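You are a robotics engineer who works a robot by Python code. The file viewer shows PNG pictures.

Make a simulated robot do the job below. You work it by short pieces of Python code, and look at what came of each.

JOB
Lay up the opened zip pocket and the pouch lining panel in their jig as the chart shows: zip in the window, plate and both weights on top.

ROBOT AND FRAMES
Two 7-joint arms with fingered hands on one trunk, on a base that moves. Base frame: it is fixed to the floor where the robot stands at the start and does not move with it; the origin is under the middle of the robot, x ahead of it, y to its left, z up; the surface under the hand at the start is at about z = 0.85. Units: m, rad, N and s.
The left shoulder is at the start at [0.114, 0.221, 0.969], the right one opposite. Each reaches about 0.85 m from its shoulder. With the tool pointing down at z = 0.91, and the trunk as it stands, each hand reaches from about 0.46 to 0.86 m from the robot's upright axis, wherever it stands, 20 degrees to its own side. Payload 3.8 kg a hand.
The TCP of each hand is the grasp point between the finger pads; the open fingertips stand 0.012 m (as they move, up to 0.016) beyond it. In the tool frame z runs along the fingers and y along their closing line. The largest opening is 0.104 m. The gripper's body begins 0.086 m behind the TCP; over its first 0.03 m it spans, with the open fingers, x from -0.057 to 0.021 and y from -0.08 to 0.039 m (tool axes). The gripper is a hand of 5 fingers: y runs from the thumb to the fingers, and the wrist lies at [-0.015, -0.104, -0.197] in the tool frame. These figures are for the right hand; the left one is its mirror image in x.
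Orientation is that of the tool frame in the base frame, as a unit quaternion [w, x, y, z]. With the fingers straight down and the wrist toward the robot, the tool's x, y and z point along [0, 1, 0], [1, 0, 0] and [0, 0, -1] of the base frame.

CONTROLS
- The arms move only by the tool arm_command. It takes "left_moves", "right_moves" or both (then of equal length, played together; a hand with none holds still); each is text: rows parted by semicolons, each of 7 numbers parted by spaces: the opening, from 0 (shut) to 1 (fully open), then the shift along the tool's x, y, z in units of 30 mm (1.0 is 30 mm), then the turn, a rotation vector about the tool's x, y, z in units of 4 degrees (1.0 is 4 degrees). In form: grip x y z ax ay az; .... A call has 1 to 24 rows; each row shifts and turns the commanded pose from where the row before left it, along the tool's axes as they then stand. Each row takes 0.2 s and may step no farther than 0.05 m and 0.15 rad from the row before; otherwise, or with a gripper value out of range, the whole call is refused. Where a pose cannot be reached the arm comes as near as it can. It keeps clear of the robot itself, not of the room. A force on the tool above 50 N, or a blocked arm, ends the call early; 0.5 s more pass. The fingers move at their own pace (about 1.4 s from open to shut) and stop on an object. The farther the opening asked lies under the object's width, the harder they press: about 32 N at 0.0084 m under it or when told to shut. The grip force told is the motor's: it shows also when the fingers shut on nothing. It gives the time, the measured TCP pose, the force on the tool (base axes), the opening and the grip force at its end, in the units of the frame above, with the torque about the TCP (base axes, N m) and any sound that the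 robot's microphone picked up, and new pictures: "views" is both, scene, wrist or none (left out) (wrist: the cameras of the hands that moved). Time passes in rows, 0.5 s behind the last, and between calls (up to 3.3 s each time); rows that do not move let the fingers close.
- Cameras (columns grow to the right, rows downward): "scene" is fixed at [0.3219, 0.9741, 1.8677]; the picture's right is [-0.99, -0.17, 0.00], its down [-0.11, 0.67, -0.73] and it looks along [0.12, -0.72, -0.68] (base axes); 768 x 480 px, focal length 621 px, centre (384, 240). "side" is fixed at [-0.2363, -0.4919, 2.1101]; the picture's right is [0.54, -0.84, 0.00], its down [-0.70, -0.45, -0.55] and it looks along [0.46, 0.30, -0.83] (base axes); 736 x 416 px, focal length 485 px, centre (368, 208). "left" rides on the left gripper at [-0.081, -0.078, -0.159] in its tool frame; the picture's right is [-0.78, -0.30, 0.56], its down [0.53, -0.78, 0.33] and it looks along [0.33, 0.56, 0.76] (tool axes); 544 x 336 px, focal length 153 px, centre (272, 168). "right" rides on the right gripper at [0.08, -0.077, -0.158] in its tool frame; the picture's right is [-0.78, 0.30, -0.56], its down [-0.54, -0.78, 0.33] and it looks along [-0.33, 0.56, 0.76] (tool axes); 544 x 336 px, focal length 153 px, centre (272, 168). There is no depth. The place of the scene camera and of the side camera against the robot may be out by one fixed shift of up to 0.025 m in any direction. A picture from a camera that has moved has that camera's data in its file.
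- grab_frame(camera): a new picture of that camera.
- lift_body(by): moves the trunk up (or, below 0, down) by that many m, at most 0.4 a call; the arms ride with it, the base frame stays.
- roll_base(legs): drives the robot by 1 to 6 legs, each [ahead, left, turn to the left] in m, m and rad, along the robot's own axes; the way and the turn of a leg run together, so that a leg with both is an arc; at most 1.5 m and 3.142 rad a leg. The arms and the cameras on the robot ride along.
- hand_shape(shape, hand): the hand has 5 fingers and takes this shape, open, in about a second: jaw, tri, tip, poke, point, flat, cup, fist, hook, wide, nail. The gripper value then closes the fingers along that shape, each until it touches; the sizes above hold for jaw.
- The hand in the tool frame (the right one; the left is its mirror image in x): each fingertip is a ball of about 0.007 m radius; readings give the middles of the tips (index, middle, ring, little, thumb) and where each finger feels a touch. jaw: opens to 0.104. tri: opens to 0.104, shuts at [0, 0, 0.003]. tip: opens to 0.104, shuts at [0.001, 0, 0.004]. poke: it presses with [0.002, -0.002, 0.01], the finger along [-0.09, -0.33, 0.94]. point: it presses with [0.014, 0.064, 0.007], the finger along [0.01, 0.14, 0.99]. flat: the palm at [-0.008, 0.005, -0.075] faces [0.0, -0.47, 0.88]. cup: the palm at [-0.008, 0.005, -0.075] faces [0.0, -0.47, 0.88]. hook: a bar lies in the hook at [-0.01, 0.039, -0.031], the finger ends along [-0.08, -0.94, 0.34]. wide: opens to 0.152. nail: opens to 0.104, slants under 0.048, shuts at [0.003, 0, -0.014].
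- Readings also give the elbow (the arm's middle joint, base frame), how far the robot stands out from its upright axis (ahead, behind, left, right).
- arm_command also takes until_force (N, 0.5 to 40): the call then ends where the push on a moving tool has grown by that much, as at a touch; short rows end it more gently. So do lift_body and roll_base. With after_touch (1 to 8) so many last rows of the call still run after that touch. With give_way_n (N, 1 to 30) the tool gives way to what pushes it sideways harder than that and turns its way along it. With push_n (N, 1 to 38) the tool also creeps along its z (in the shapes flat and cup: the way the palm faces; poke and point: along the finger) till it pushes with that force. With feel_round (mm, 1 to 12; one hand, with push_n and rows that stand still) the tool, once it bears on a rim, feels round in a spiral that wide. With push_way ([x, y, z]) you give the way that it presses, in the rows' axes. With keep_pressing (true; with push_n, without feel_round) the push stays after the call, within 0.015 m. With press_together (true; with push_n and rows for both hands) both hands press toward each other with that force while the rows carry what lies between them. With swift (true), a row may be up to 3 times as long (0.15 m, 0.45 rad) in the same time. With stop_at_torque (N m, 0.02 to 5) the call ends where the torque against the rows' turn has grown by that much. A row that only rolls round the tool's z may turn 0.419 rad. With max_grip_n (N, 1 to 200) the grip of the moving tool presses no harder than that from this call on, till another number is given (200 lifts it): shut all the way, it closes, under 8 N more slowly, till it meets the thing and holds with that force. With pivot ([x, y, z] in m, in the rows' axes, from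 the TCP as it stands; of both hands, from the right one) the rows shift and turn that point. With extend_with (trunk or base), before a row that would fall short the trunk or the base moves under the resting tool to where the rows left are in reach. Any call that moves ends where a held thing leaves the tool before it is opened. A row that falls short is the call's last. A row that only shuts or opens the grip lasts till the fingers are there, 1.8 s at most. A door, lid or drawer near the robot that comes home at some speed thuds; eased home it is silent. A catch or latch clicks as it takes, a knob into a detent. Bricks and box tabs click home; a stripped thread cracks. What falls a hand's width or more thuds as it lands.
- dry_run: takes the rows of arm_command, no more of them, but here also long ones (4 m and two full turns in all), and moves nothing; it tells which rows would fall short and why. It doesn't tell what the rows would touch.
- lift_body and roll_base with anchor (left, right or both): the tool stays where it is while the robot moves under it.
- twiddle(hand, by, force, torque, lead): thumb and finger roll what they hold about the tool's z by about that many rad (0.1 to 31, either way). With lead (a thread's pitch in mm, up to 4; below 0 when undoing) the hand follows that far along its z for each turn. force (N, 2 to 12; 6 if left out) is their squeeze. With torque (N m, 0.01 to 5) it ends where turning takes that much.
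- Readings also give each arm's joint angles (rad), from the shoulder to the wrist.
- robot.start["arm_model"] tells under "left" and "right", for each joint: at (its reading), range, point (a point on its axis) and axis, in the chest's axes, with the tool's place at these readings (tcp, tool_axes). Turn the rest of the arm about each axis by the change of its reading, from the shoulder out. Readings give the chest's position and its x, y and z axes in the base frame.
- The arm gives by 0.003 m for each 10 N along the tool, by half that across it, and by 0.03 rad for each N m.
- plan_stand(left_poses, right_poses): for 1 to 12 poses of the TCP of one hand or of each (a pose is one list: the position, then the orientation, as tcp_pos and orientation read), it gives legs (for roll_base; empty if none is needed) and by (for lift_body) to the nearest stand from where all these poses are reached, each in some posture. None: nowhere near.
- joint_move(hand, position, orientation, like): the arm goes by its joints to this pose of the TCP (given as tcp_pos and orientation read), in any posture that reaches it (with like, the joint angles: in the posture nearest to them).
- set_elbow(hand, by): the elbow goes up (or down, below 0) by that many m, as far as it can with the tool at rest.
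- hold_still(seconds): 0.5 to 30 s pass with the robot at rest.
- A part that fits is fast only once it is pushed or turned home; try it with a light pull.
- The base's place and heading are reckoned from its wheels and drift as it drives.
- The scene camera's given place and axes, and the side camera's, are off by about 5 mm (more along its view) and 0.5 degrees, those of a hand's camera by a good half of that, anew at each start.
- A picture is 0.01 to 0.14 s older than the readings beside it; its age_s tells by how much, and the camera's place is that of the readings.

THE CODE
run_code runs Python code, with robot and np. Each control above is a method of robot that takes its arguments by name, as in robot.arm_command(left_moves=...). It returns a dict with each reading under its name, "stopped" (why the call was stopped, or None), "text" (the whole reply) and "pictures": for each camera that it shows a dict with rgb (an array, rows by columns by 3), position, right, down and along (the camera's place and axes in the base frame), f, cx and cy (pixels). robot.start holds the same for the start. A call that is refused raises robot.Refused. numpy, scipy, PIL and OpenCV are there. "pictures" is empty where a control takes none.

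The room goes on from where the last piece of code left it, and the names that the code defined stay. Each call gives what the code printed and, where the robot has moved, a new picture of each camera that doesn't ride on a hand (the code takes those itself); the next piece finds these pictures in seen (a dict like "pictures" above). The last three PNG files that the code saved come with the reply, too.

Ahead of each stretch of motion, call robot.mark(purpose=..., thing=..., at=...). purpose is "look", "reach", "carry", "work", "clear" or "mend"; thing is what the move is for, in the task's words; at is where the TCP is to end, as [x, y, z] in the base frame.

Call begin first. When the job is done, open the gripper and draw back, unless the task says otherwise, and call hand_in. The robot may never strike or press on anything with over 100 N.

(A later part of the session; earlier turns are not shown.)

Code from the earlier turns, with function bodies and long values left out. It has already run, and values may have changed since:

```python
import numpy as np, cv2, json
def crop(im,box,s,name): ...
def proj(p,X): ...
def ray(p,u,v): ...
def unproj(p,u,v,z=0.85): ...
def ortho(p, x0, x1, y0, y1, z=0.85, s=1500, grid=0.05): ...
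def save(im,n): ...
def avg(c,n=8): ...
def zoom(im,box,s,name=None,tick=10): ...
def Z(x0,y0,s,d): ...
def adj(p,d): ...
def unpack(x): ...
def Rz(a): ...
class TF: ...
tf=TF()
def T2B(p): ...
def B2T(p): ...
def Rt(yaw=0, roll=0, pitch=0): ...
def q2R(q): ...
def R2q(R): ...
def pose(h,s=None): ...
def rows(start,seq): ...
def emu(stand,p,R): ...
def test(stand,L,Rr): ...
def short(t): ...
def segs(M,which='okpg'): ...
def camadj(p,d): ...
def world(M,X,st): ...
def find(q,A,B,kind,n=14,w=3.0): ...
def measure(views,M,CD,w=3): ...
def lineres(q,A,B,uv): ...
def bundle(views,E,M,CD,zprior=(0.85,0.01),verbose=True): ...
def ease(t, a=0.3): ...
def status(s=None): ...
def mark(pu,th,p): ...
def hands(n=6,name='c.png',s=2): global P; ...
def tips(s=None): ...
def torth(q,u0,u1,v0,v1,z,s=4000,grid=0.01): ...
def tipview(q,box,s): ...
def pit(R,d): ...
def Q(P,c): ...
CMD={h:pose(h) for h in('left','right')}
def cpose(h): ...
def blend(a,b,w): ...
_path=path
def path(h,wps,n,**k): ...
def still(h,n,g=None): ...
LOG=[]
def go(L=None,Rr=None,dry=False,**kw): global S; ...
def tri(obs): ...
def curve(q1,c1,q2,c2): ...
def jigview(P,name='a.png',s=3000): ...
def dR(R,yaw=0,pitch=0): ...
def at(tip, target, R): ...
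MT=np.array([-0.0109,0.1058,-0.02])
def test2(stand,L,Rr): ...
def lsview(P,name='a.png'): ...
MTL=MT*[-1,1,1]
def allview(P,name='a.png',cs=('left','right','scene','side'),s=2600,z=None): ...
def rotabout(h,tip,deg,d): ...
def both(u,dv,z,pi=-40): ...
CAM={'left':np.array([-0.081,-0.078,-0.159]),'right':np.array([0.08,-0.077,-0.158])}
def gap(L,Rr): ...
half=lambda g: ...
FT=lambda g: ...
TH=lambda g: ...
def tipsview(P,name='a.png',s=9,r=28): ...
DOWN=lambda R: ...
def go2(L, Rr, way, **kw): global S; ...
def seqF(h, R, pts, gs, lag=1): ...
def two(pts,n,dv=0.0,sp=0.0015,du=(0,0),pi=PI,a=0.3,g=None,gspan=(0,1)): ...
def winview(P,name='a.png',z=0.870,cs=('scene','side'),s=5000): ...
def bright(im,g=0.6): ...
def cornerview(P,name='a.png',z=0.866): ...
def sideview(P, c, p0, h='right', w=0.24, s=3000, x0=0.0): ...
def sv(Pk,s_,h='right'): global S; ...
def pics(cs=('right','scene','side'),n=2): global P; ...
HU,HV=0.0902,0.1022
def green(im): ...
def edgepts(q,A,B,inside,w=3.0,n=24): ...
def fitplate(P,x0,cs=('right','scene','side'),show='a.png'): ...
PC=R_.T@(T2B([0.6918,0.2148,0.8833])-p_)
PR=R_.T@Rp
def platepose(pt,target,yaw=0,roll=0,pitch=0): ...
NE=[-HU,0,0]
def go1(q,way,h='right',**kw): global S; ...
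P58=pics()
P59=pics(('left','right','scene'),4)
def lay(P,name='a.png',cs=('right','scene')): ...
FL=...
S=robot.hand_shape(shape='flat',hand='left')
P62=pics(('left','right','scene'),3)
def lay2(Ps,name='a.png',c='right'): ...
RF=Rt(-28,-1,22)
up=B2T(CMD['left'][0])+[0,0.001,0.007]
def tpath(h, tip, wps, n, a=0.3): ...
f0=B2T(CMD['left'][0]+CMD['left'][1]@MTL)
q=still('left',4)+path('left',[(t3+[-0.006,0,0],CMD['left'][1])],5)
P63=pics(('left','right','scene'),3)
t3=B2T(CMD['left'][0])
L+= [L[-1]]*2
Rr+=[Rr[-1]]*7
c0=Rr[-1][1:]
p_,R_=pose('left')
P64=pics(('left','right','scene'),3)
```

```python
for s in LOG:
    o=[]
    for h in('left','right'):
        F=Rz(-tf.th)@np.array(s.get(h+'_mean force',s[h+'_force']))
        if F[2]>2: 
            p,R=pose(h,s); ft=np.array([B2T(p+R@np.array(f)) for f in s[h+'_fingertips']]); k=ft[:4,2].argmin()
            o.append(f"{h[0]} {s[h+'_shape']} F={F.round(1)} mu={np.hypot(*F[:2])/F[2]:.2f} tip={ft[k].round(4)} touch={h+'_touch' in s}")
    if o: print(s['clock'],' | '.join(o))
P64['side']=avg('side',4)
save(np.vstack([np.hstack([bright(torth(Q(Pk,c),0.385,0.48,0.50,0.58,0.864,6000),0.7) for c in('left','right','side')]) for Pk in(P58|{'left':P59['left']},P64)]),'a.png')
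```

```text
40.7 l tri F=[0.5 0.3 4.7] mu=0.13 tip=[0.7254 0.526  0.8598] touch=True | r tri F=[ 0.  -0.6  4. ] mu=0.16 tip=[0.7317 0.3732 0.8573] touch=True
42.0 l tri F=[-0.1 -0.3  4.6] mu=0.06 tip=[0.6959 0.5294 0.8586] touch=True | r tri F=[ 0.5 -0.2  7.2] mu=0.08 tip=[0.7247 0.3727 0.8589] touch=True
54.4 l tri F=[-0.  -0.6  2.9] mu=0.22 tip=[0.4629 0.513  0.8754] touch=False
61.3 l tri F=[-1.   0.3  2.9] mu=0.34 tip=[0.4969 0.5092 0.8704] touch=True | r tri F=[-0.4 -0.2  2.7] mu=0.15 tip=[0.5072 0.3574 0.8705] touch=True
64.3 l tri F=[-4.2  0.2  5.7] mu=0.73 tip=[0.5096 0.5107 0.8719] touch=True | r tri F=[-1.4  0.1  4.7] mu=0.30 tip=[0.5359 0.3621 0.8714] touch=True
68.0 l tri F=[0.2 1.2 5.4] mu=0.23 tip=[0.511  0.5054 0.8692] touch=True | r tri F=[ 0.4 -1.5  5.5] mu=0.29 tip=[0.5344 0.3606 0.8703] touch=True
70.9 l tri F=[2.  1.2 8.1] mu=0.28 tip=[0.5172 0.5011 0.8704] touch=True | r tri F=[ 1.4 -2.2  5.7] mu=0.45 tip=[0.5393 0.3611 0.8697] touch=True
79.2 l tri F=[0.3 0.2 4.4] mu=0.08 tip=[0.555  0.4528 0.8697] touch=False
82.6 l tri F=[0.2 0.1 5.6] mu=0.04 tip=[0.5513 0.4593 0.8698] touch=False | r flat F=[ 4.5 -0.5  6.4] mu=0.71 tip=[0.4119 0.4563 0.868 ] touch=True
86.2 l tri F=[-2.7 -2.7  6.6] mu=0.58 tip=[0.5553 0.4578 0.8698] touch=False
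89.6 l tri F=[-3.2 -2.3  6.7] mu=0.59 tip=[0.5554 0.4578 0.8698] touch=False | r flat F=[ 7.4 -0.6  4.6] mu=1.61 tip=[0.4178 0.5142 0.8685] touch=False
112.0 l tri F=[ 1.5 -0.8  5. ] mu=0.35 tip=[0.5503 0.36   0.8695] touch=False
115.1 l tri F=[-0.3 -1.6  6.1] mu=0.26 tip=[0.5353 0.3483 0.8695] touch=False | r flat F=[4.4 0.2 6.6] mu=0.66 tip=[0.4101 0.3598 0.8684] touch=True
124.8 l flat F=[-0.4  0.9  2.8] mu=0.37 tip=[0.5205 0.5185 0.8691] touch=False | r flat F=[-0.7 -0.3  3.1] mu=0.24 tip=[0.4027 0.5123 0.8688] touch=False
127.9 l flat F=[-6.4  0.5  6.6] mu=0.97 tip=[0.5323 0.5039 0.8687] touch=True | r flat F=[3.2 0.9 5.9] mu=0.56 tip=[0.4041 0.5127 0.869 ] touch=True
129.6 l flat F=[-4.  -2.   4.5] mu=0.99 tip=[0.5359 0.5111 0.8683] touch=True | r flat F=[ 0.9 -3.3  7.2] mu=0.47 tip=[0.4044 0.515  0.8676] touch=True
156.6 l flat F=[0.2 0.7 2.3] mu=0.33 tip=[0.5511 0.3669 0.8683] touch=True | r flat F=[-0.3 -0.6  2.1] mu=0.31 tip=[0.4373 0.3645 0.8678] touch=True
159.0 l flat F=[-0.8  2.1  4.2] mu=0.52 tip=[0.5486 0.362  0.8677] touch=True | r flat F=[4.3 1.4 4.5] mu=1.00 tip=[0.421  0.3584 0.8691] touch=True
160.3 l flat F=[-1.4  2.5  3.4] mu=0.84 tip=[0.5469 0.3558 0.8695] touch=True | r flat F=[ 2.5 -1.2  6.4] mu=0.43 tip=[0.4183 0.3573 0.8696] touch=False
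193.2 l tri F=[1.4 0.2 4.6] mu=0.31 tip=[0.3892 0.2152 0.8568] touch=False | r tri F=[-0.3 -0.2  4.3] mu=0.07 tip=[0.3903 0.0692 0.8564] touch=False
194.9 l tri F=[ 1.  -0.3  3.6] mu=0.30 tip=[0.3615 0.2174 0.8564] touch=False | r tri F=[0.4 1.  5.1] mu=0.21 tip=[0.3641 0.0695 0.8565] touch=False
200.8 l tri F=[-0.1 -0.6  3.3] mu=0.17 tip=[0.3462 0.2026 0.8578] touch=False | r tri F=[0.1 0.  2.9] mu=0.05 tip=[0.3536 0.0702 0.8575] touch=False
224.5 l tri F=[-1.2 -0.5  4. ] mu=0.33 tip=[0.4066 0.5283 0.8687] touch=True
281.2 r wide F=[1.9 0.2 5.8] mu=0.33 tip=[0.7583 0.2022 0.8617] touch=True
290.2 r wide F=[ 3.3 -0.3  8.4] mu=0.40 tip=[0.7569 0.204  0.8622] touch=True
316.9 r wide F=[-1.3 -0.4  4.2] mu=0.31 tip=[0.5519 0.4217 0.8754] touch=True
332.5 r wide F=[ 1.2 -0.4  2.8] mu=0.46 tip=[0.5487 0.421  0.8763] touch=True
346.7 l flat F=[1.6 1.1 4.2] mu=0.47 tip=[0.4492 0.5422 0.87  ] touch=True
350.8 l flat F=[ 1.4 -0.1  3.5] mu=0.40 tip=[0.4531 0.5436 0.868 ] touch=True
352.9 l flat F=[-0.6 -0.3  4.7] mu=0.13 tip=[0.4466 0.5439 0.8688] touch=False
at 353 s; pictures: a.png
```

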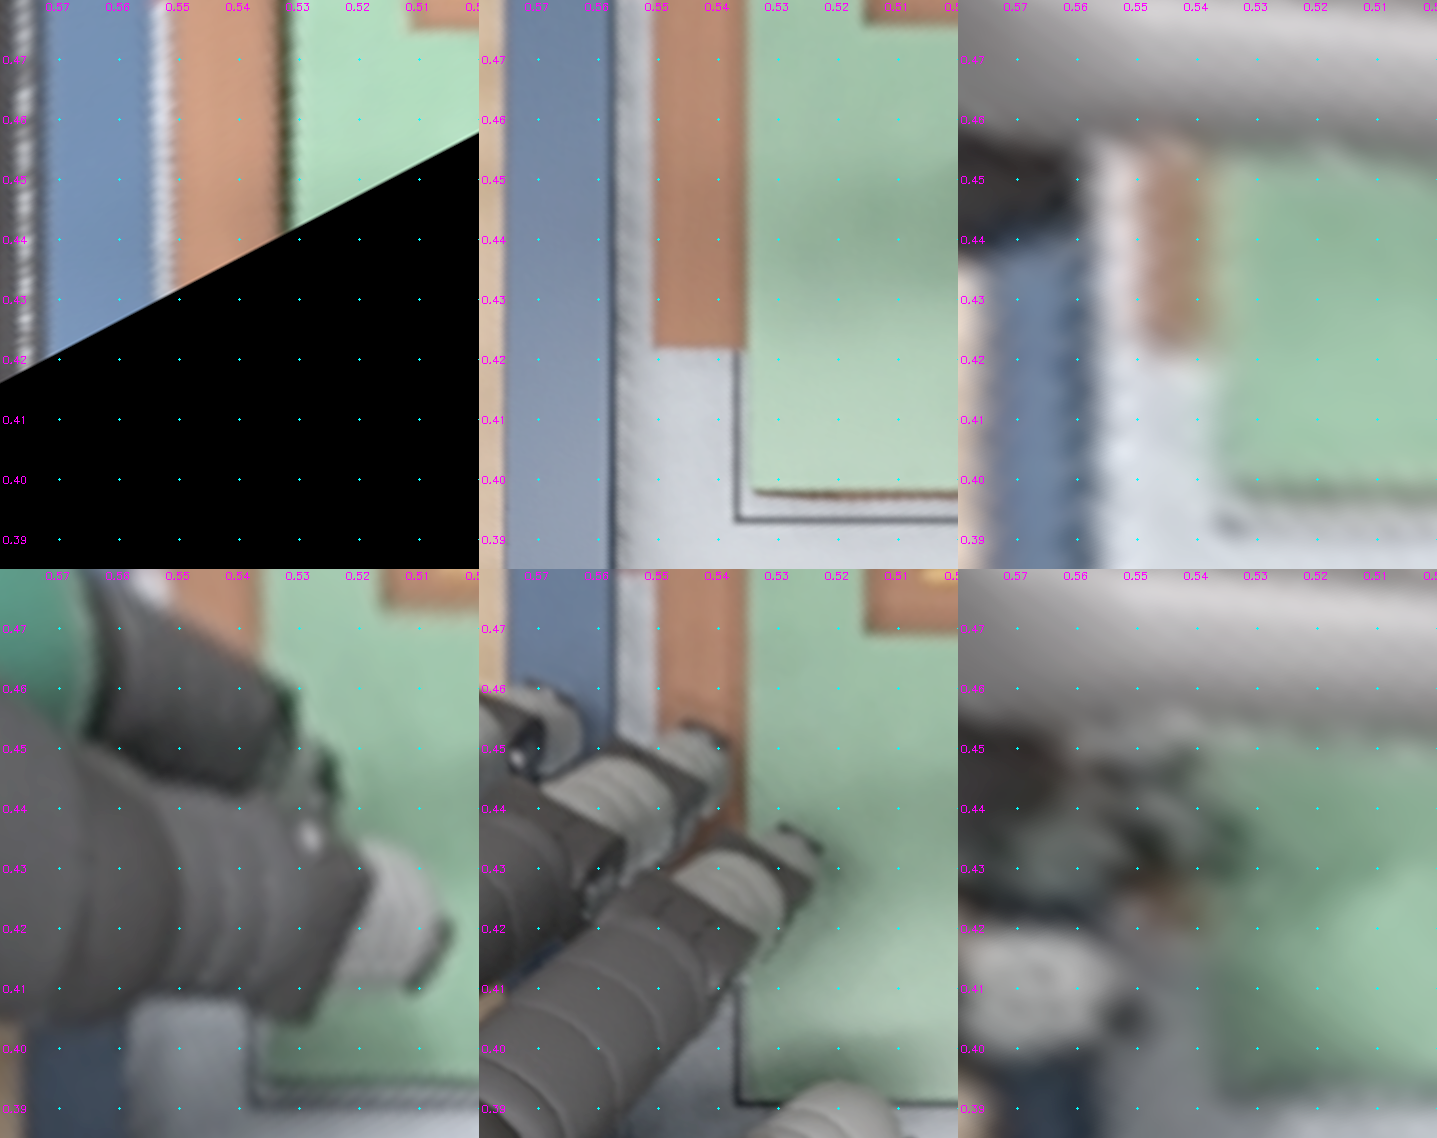

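```python
RF=Rt(-28,0,15)
f0=B2T(CMD['left'][0]+CMD['left'][1]@MTL)
l1=tpath('left',MTL,[(f0+[0,0.001,0.012],CMD['left'][1]),(f0+[0.005,0.022,0.03],CMD['left'][1])],4)
c=CMD['left']; CMD['left']=l1[-1][1:]
l2=tpath('left',MTL,[([0.53,0.568,0.90],RF),([0.556,0.549,0.888],RF),([0.558,0.5435,0.877],RF)],12,a=0.35); CMD['left']=c
pr=B2T(CMD['right'][0]); Rh=CMD['right'][1]
r1=still('right',2)+path('right',[(pr+[0,0,0.024],Rh)],4)
r2=path('right',[(pr+[0.005,-0.06,0.033],Rh),([0.50,0.12,0.912],Rh)],10,start=r1[-1][1:],a=0.4)
L=l1+l2; Rr=r1+r2
for (g,p,R),(g2_,p2,R2) in zip(L,Rr):
    print(B2T(p+R@FL[0]),B2T(p+R@FL[4]),'plate',B2T(p2+R2@PC))
print('gap',gap(L,Rr)); go(L,Rr,dry=True)
```

```text
[0.4282 0.5304 0.8814] [0.3902 0.5187 0.9157] plate [0.4821 0.4324 0.8666]
[0.4287 0.5338 0.8932] [0.3907 0.5221 0.9275] plate [0.4821 0.4324 0.8666]
[0.4315 0.5453 0.9022] [0.3935 0.5336 0.9366] plate [0.4821 0.4324 0.8702]
[0.4332 0.5521 0.905 ] [0.3952 0.5404 0.9393] plate [0.4821 0.4324 0.8786]
[0.4353 0.5528 0.9052] [0.3972 0.5411 0.9395] plate [0.4821 0.4324 0.887 ]
[0.4414 0.5546 0.906 ] [0.403  0.543  0.9399] plate [0.4821 0.4324 0.8906]
[0.4513 0.5567 0.9069] [0.4125 0.5453 0.9404] plate [0.4827 0.426  0.8918]
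[0.4649 0.5582 0.9078] [0.4255 0.547  0.9407] plate [0.4844 0.4068 0.8957]
[0.4804 0.5581 0.9083] [0.4402 0.5472 0.9404] plate [0.487  0.3747 0.8996]
[0.4951 0.5562 0.9084] [0.4543 0.5455 0.9397] plate [0.4899 0.3296 0.8996]
[0.509  0.5531 0.9082] [0.4675 0.5427 0.9387] plate [0.4927 0.2778 0.8995]
[0.524  0.5466 0.906 ] [0.4823 0.5363 0.9363] plate [0.495  0.2259 0.8991]
[0.5361 0.537  0.8997] [0.4944 0.5266 0.9299] plate [0.4964 0.1802 0.8985]
[0.5396 0.531  0.8935] [0.4979 0.5207 0.9237] plate [0.497  0.1475 0.8978]
[0.5405 0.5283 0.8874] [0.4988 0.518  0.9176] plate [0.4972 0.1278 0.8972]
[0.5408 0.5275 0.8852] [0.4991 0.5172 0.9154] plate [0.4973 0.1213 0.897 ]
gap 0.10912492018688283
left max step 0.0168
right max step 0.052
every row is in reach
at 353 s; pictures: scene, side
```

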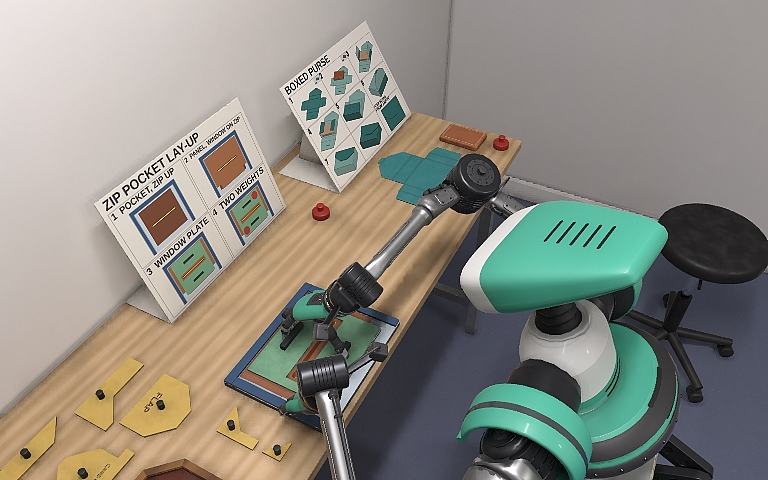

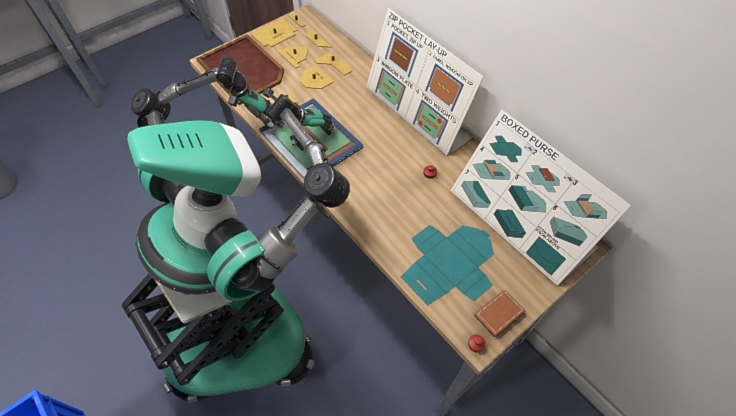

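```python
c=CMD['left']; CMD['left']=l1[-1][1:]
l2=tpath('left',MTL,[([0.53,0.568,0.90],RF),([0.556,0.549,0.888],RF),([0.558,0.5435,0.877],RF)],14,a=0.35); CMD['left']=c
r2=path('right',[(pr+[0.005,-0.06,0.030],Rh),([0.495,0.12,0.910],Rh)],12,start=r1[-1][1:],a=0.4)
mark('mend','pouch lining panel',B2T(l2[-1][1]))
go(l1+l2,r1+r2)
p_,R_=pose('left'); print([B2T(p_+R_@np.array(f)) for f in S['left_fingertips']])
P65=pics(('left','right','scene','side'),3)
allview(P65,z=0.865)
save(np.vstack([cv2.resize(P65[c]['rgb'],None,fx=2,fy=2,interpolation=cv2.INTER_CUBIC) for c in('left','right')]),'b.png')
```

```text
t 356.0 stopped: stopped in row 14 (right hand): the held thing left the tool; the commanded pose is now the measured one
left tcp [0.4198 0.6126 0.9084] ypr [-28.1  -0.4  16. ] F [-0.4093  0.9179  0.3   ] T [-0.0096 -0.0348  0.    ] w 0.0961 gf 0.1
   index [0.5019 0.5564 0.905 ] thumb [0.4613 0.5462 0.9377] tool [-0.0109  0.096  -0.0239] [-0.0392  0.0573 -0.0466] q [1.403, 1.213, -0.466, 1.969, 1.569, -1.827, 0.154]
right tcp [0.494  0.2877 0.9132] ypr [0.7 0.7 0.8] F [0.4112 0.0308 0.2   ] T [0.019  0.0063 0.03  ] w 0.0622 gf 0.1
   index [0.5352 0.2938 0.9085] thumb [0.4591 0.2868 0.9108] tool [0.0055 0.0413 0.0042] [-0.0004 -0.0349  0.0029] q [2.436, 0.532, -1.688, 1.878, -1.738, 1.414, -1.775]
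  > left joints allow a turn about the tool's z of: [1.745, -2.269]
  > right joints allow a turn about the tool's z of: [2.094, -0.873]
  > stopped in row 14 (right hand): the held thing left the tool; the commanded pose is now the measured one
[array([0.5019, 0.5564, 0.905 ]), array([0.5155, 0.5734, 0.8941]), array([0.5238, 0.5939, 0.9047]), array([0.5179, 0.6216, 0.9222]), array([0.4613, 0.5462, 0.9377])]
at 358 s; pictures: scene, side, a.png, b.png
```

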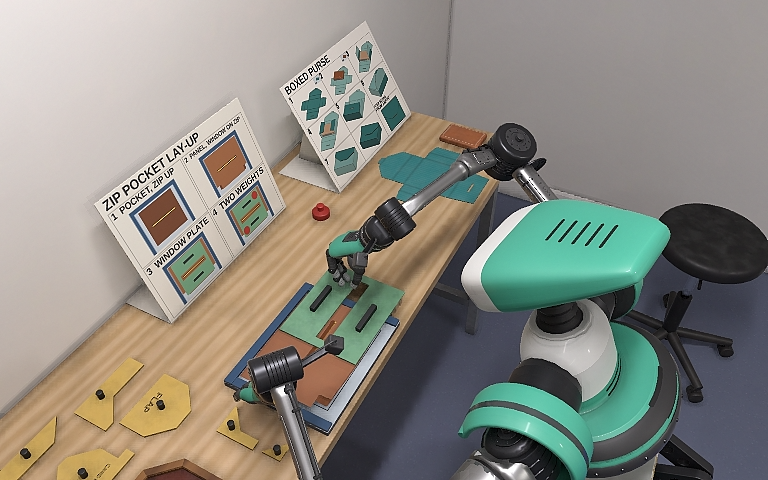

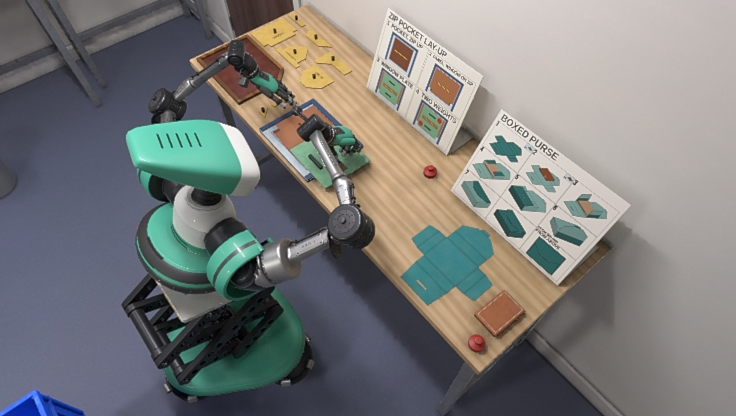

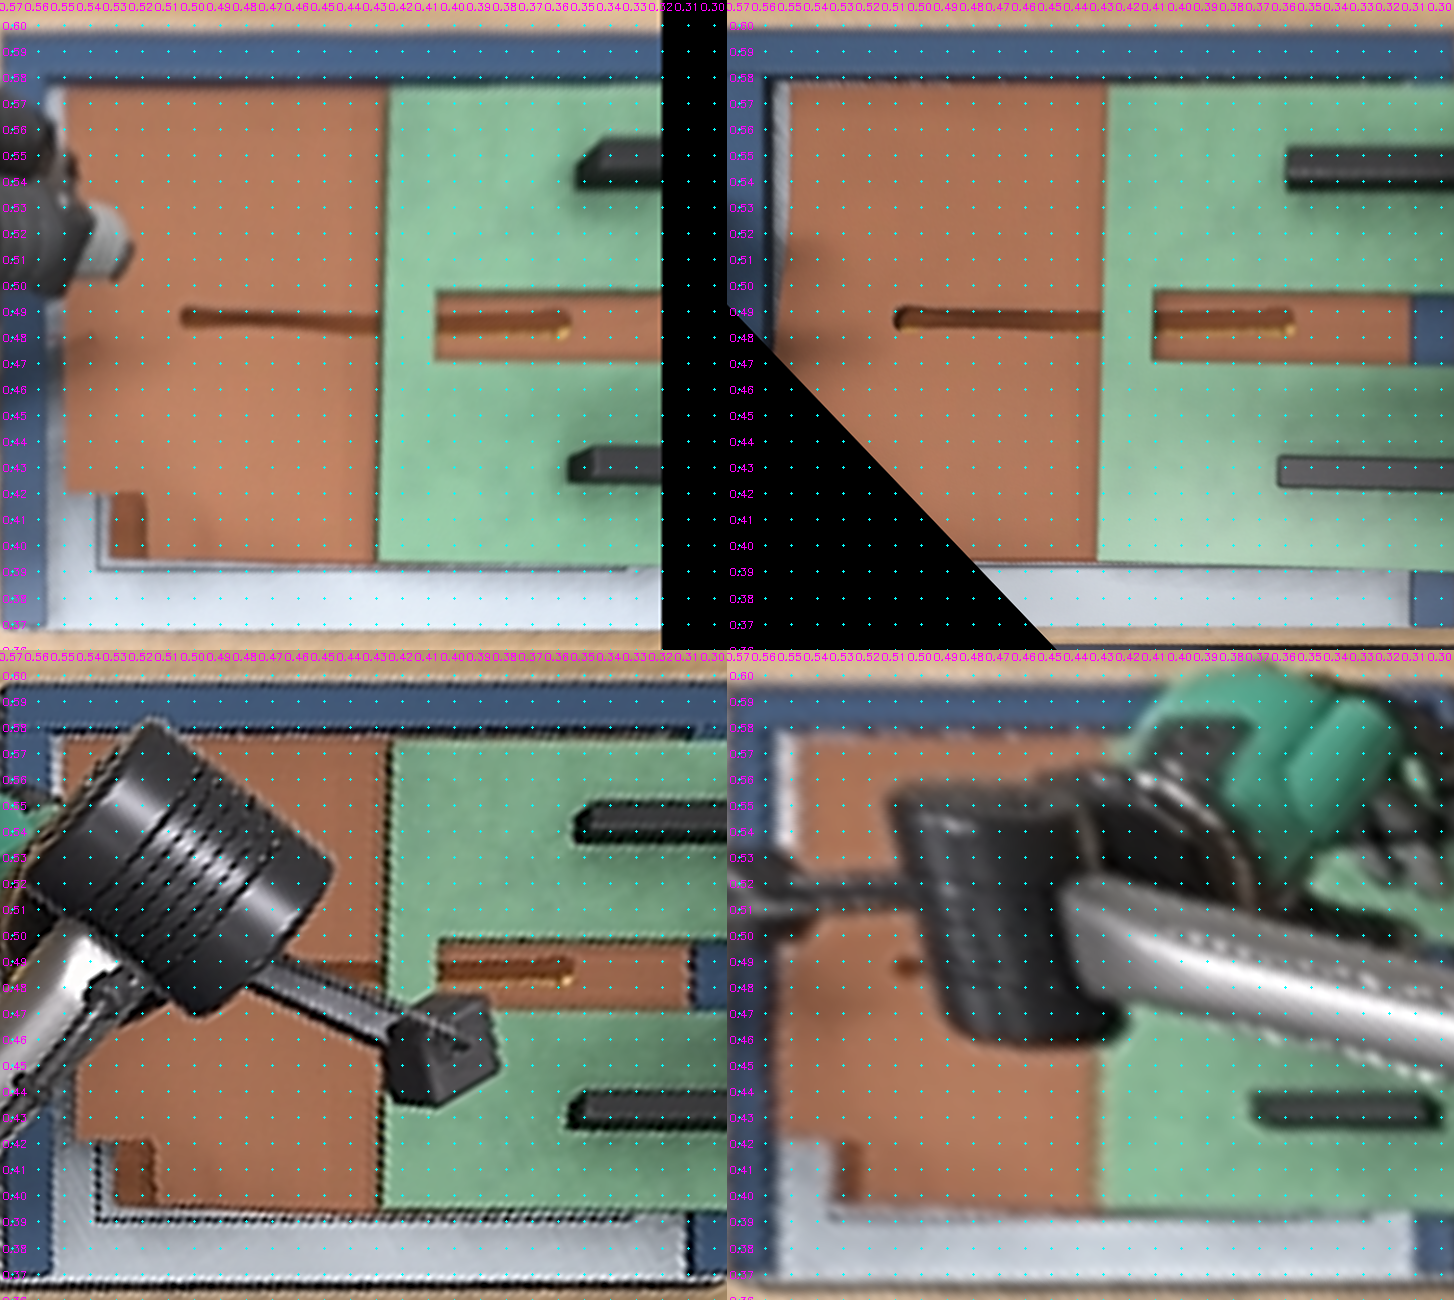

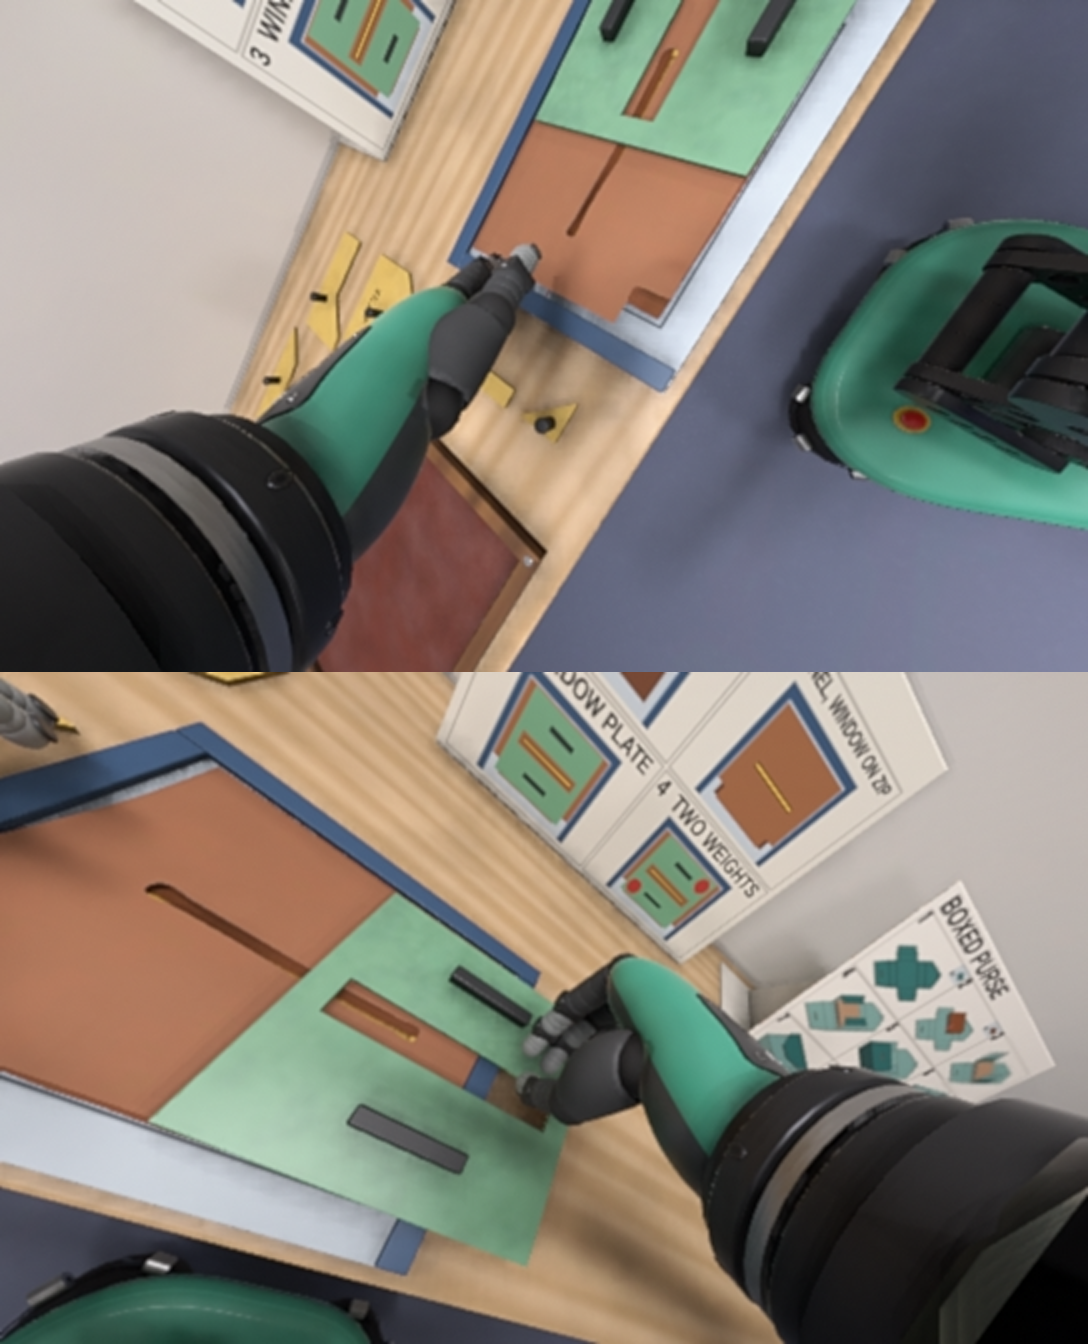

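```python
import inspect
print('PC',PC,'\nPR',PR,'\nNE',NE,'HU',HU,'HV',HV,'MT',MT,'MTL',MTL,'FL',FL, 'CAM',CAM)
status()
P66=pics(('left','right','scene','side'),3)
save(cv2.resize(P66['scene']['rgb'],None,fx=2,fy=2,interpolation=cv2.INTER_CUBIC),'a.png')
save(cv2.resize(np.vstack([P66['left']['rgb'],P66['right']['rgb']]),None,fx=2,fy=2,interpolation=cv2.INTER_CUBIC),'b.png')
save(cv2.resize(P66['side']['rgb'],None,fx=2,fy=2,interpolation=cv2.INTER_CUBIC),'c.png')
```

```text
PC [ 0.0011 -0.0024  0.015 ] 
PR [[-0.0073  0.9999  0.0079]
 [ 0.9998  0.0074 -0.0177]
 [-0.0178  0.0078 -0.9998]] 
NE [-0.0902, 0, 0] HU 0.0902 HV 0.1022 MT [-0.0109  0.1058 -0.02  ] MTL [ 0.0109  0.1058 -0.02  ] FL [[-0.0113  0.0963 -0.0259]
 [ 0.0103  0.1063 -0.019 ]
 [ 0.0331  0.0983 -0.0239]
 [ 0.0547  0.0746 -0.0357]
 [-0.04    0.0576 -0.0468]] CAM {'left': array([-0.081, -0.078, -0.159]), 'right': array([ 0.08 , -0.077, -0.158])}
t 356.0 stopped: stopped in row 14 (right hand): the held thing left the tool; the commanded pose is now the measured one
left tcp [0.4198 0.6126 0.9084] ypr [-28.1  -0.4  16. ] F [-0.4093  0.9179  0.3   ] T [-0.0096 -0.0348  0.    ] w 0.0961 gf 0.1
   index [0.5019 0.5564 0.905 ] thumb [0.4613 0.5462 0.9377] tool [-0.0109  0.096  -0.0239] [-0.0392  0.0573 -0.0466] q [1.403, 1.213, -0.466, 1.969, 1.569, -1.827, 0.154]
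right tcp [0.494  0.2877 0.9132] ypr [0.7 0.7 0.8] F [0.4112 0.0308 0.2   ] T [0.019  0.0063 0.03  ] w 0.0622 gf 0.1
   index [0.5352 0.2938 0.9085] thumb [0.4591 0.2868 0.9108] tool [0.0055 0.0413 0.0042] [-0.0004 -0.0349  0.0029] q [2.436, 0.532, -1.688, 1.878, -1.738, 1.414, -1.775]
  > left joints allow a turn about the tool's z of: [1.745, -2.269]
  > right joints allow a turn about the tool's z of: [2.094, -0.873]
  > stopped in row 14 (right hand): the held thing left the tool; the commanded pose is now the measured one
at 358 s; pictures: a.png, b.png, c.png
```

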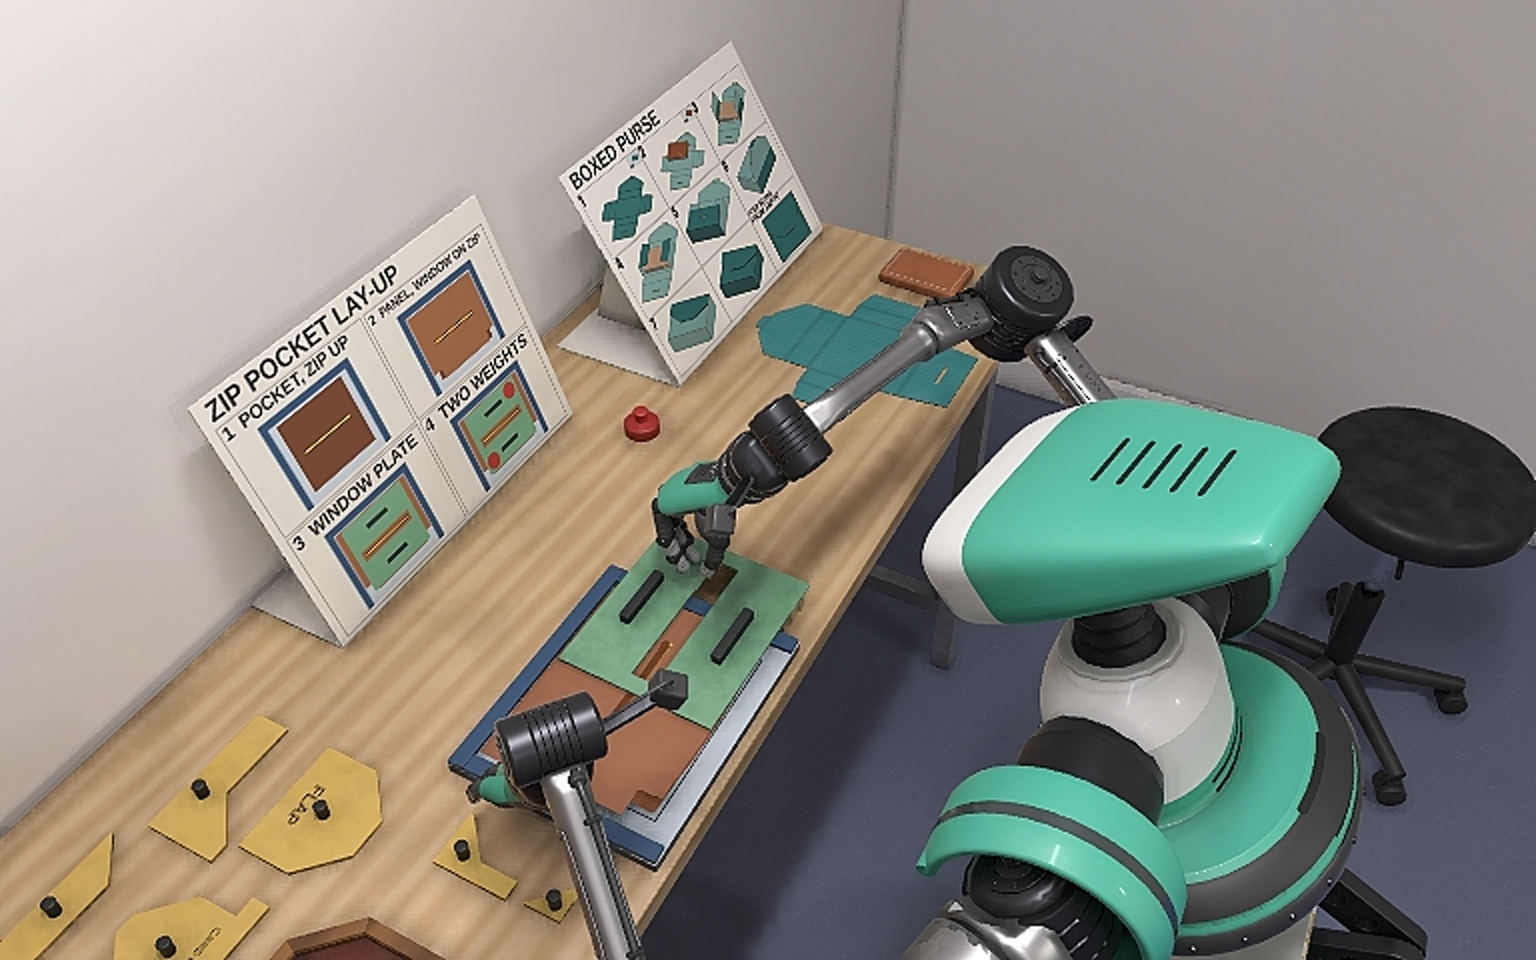

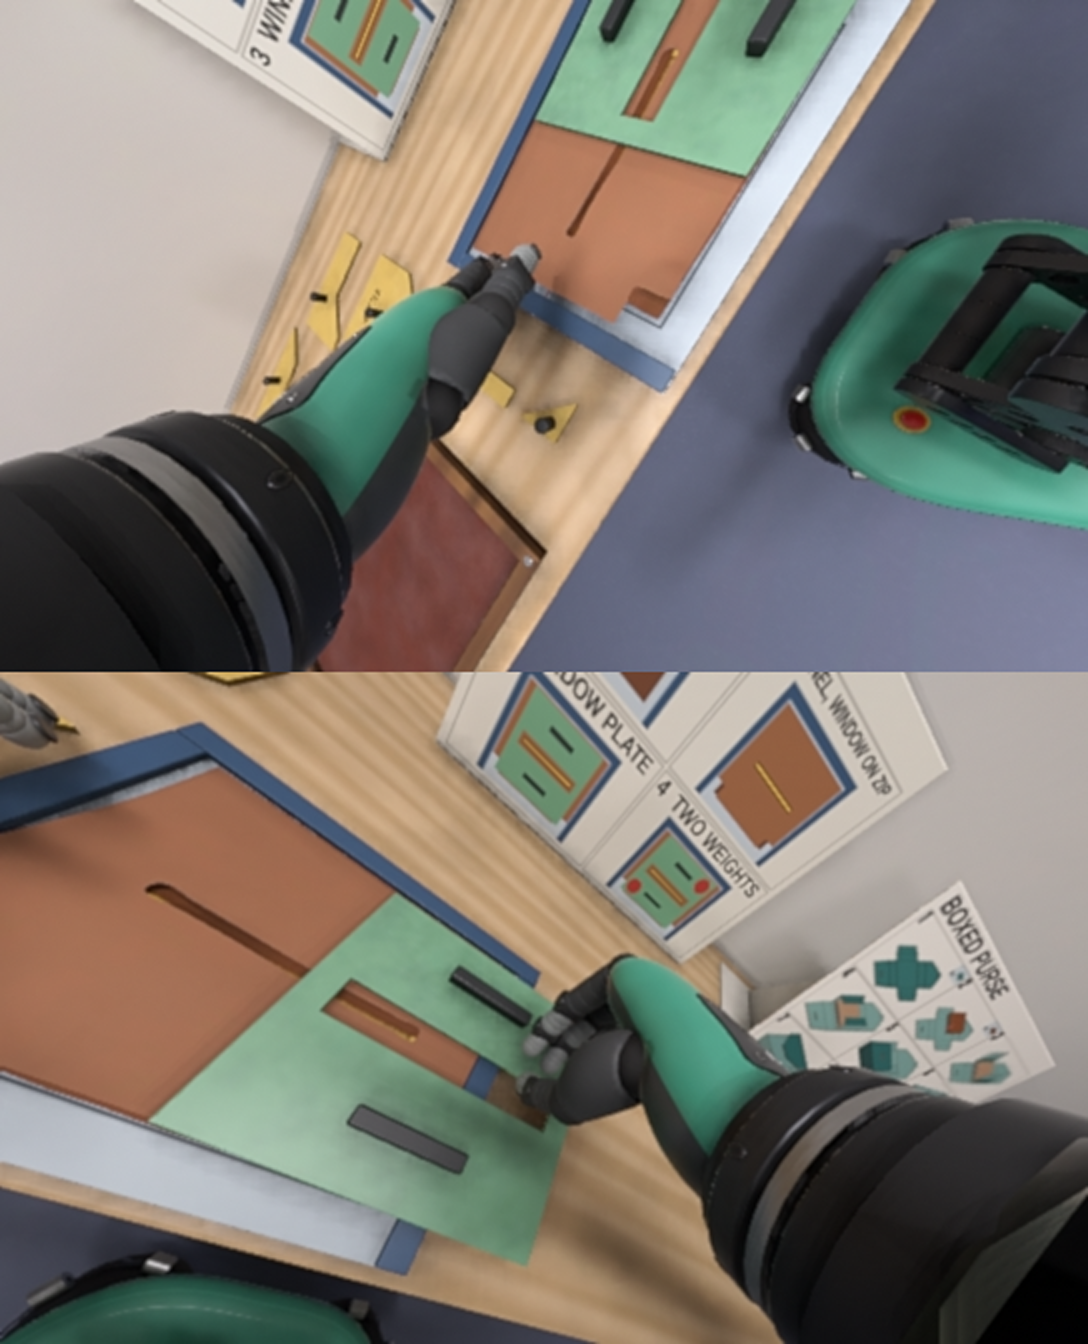

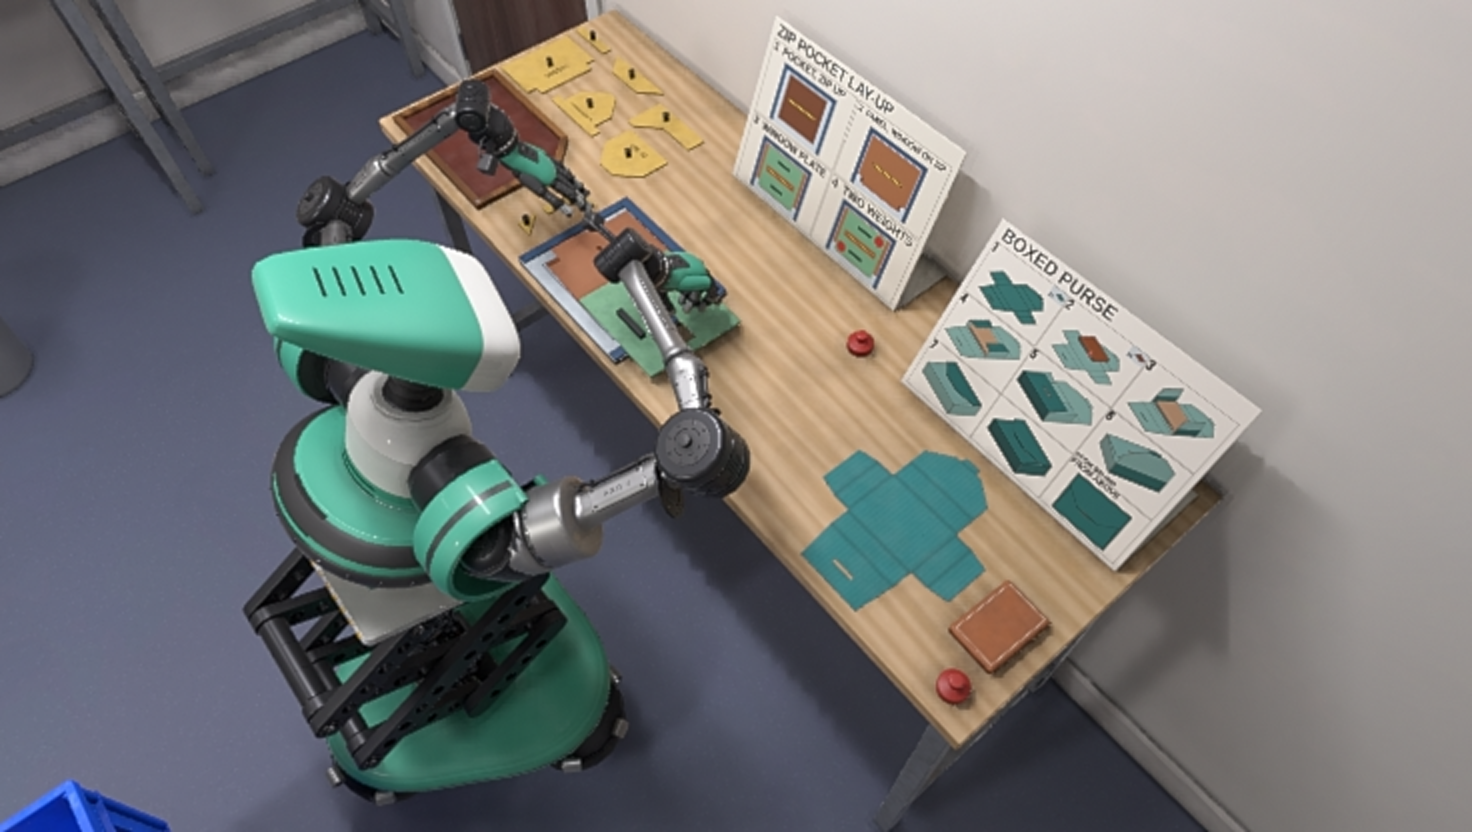

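```python
x=fitplate(P66,[0.484,0.328,0.868,0,0,0],cs=('right','scene','side','left'))
x=fitplate(P66,[0.484,0.328,0.868,0,0,0],cs=('right','scene'))
I=[bright(torth(Q(P66,c),0.37,0.60,0.21,0.58,0.868,3000),0.8) for c in ('right','scene')]
save(np.vstack(I),'a.png')
I=[bright(torth(Q(P66,c),0.37,0.60,0.21,0.58,0.868,3000),0.8) for c in ('left','side')]
save(np.vstack(I),'b.png')
```

```text
plate top centre [0.4813 0.3276 0.8712] yaw,roll,pitch [-1.26 -2.04 -0.04] [('right', 0, 8, 0.51), ('right', 1, 4, -0.08), ('right', 2, 23, -0.2), ('right', 3, 12, 0.12), ('scene', 0, 22, -0.15), ('scene', 1, 8, -0.1), ('scene', 2, 19, 0.39), ('scene', 3, 17, 0.57), ('side', 0, 20, -0.07), ('side', 1, 5, -0.22), ('side', 2, 10, 0.24), ('side', 3, 17, 1.17), ('left', 0, 12, -0.06), ('left', 2, 24, -0.2)]
plate top centre [0.4814 0.3274 0.8719] yaw,roll,pitch [-1.19 -1.7   0.07] [('right', 0, 8, 0.45), ('right', 1, 4, -0.16), ('right', 2, 23, -0.05), ('right', 3, 12, -0.1), ('scene', 0, 21, -0.31), ('scene', 1, 8, -0.16), ('scene', 2, 20, 0.04), ('scene', 3, 17, 0.48)]
at 358 s; pictures: a.png, b.png
```

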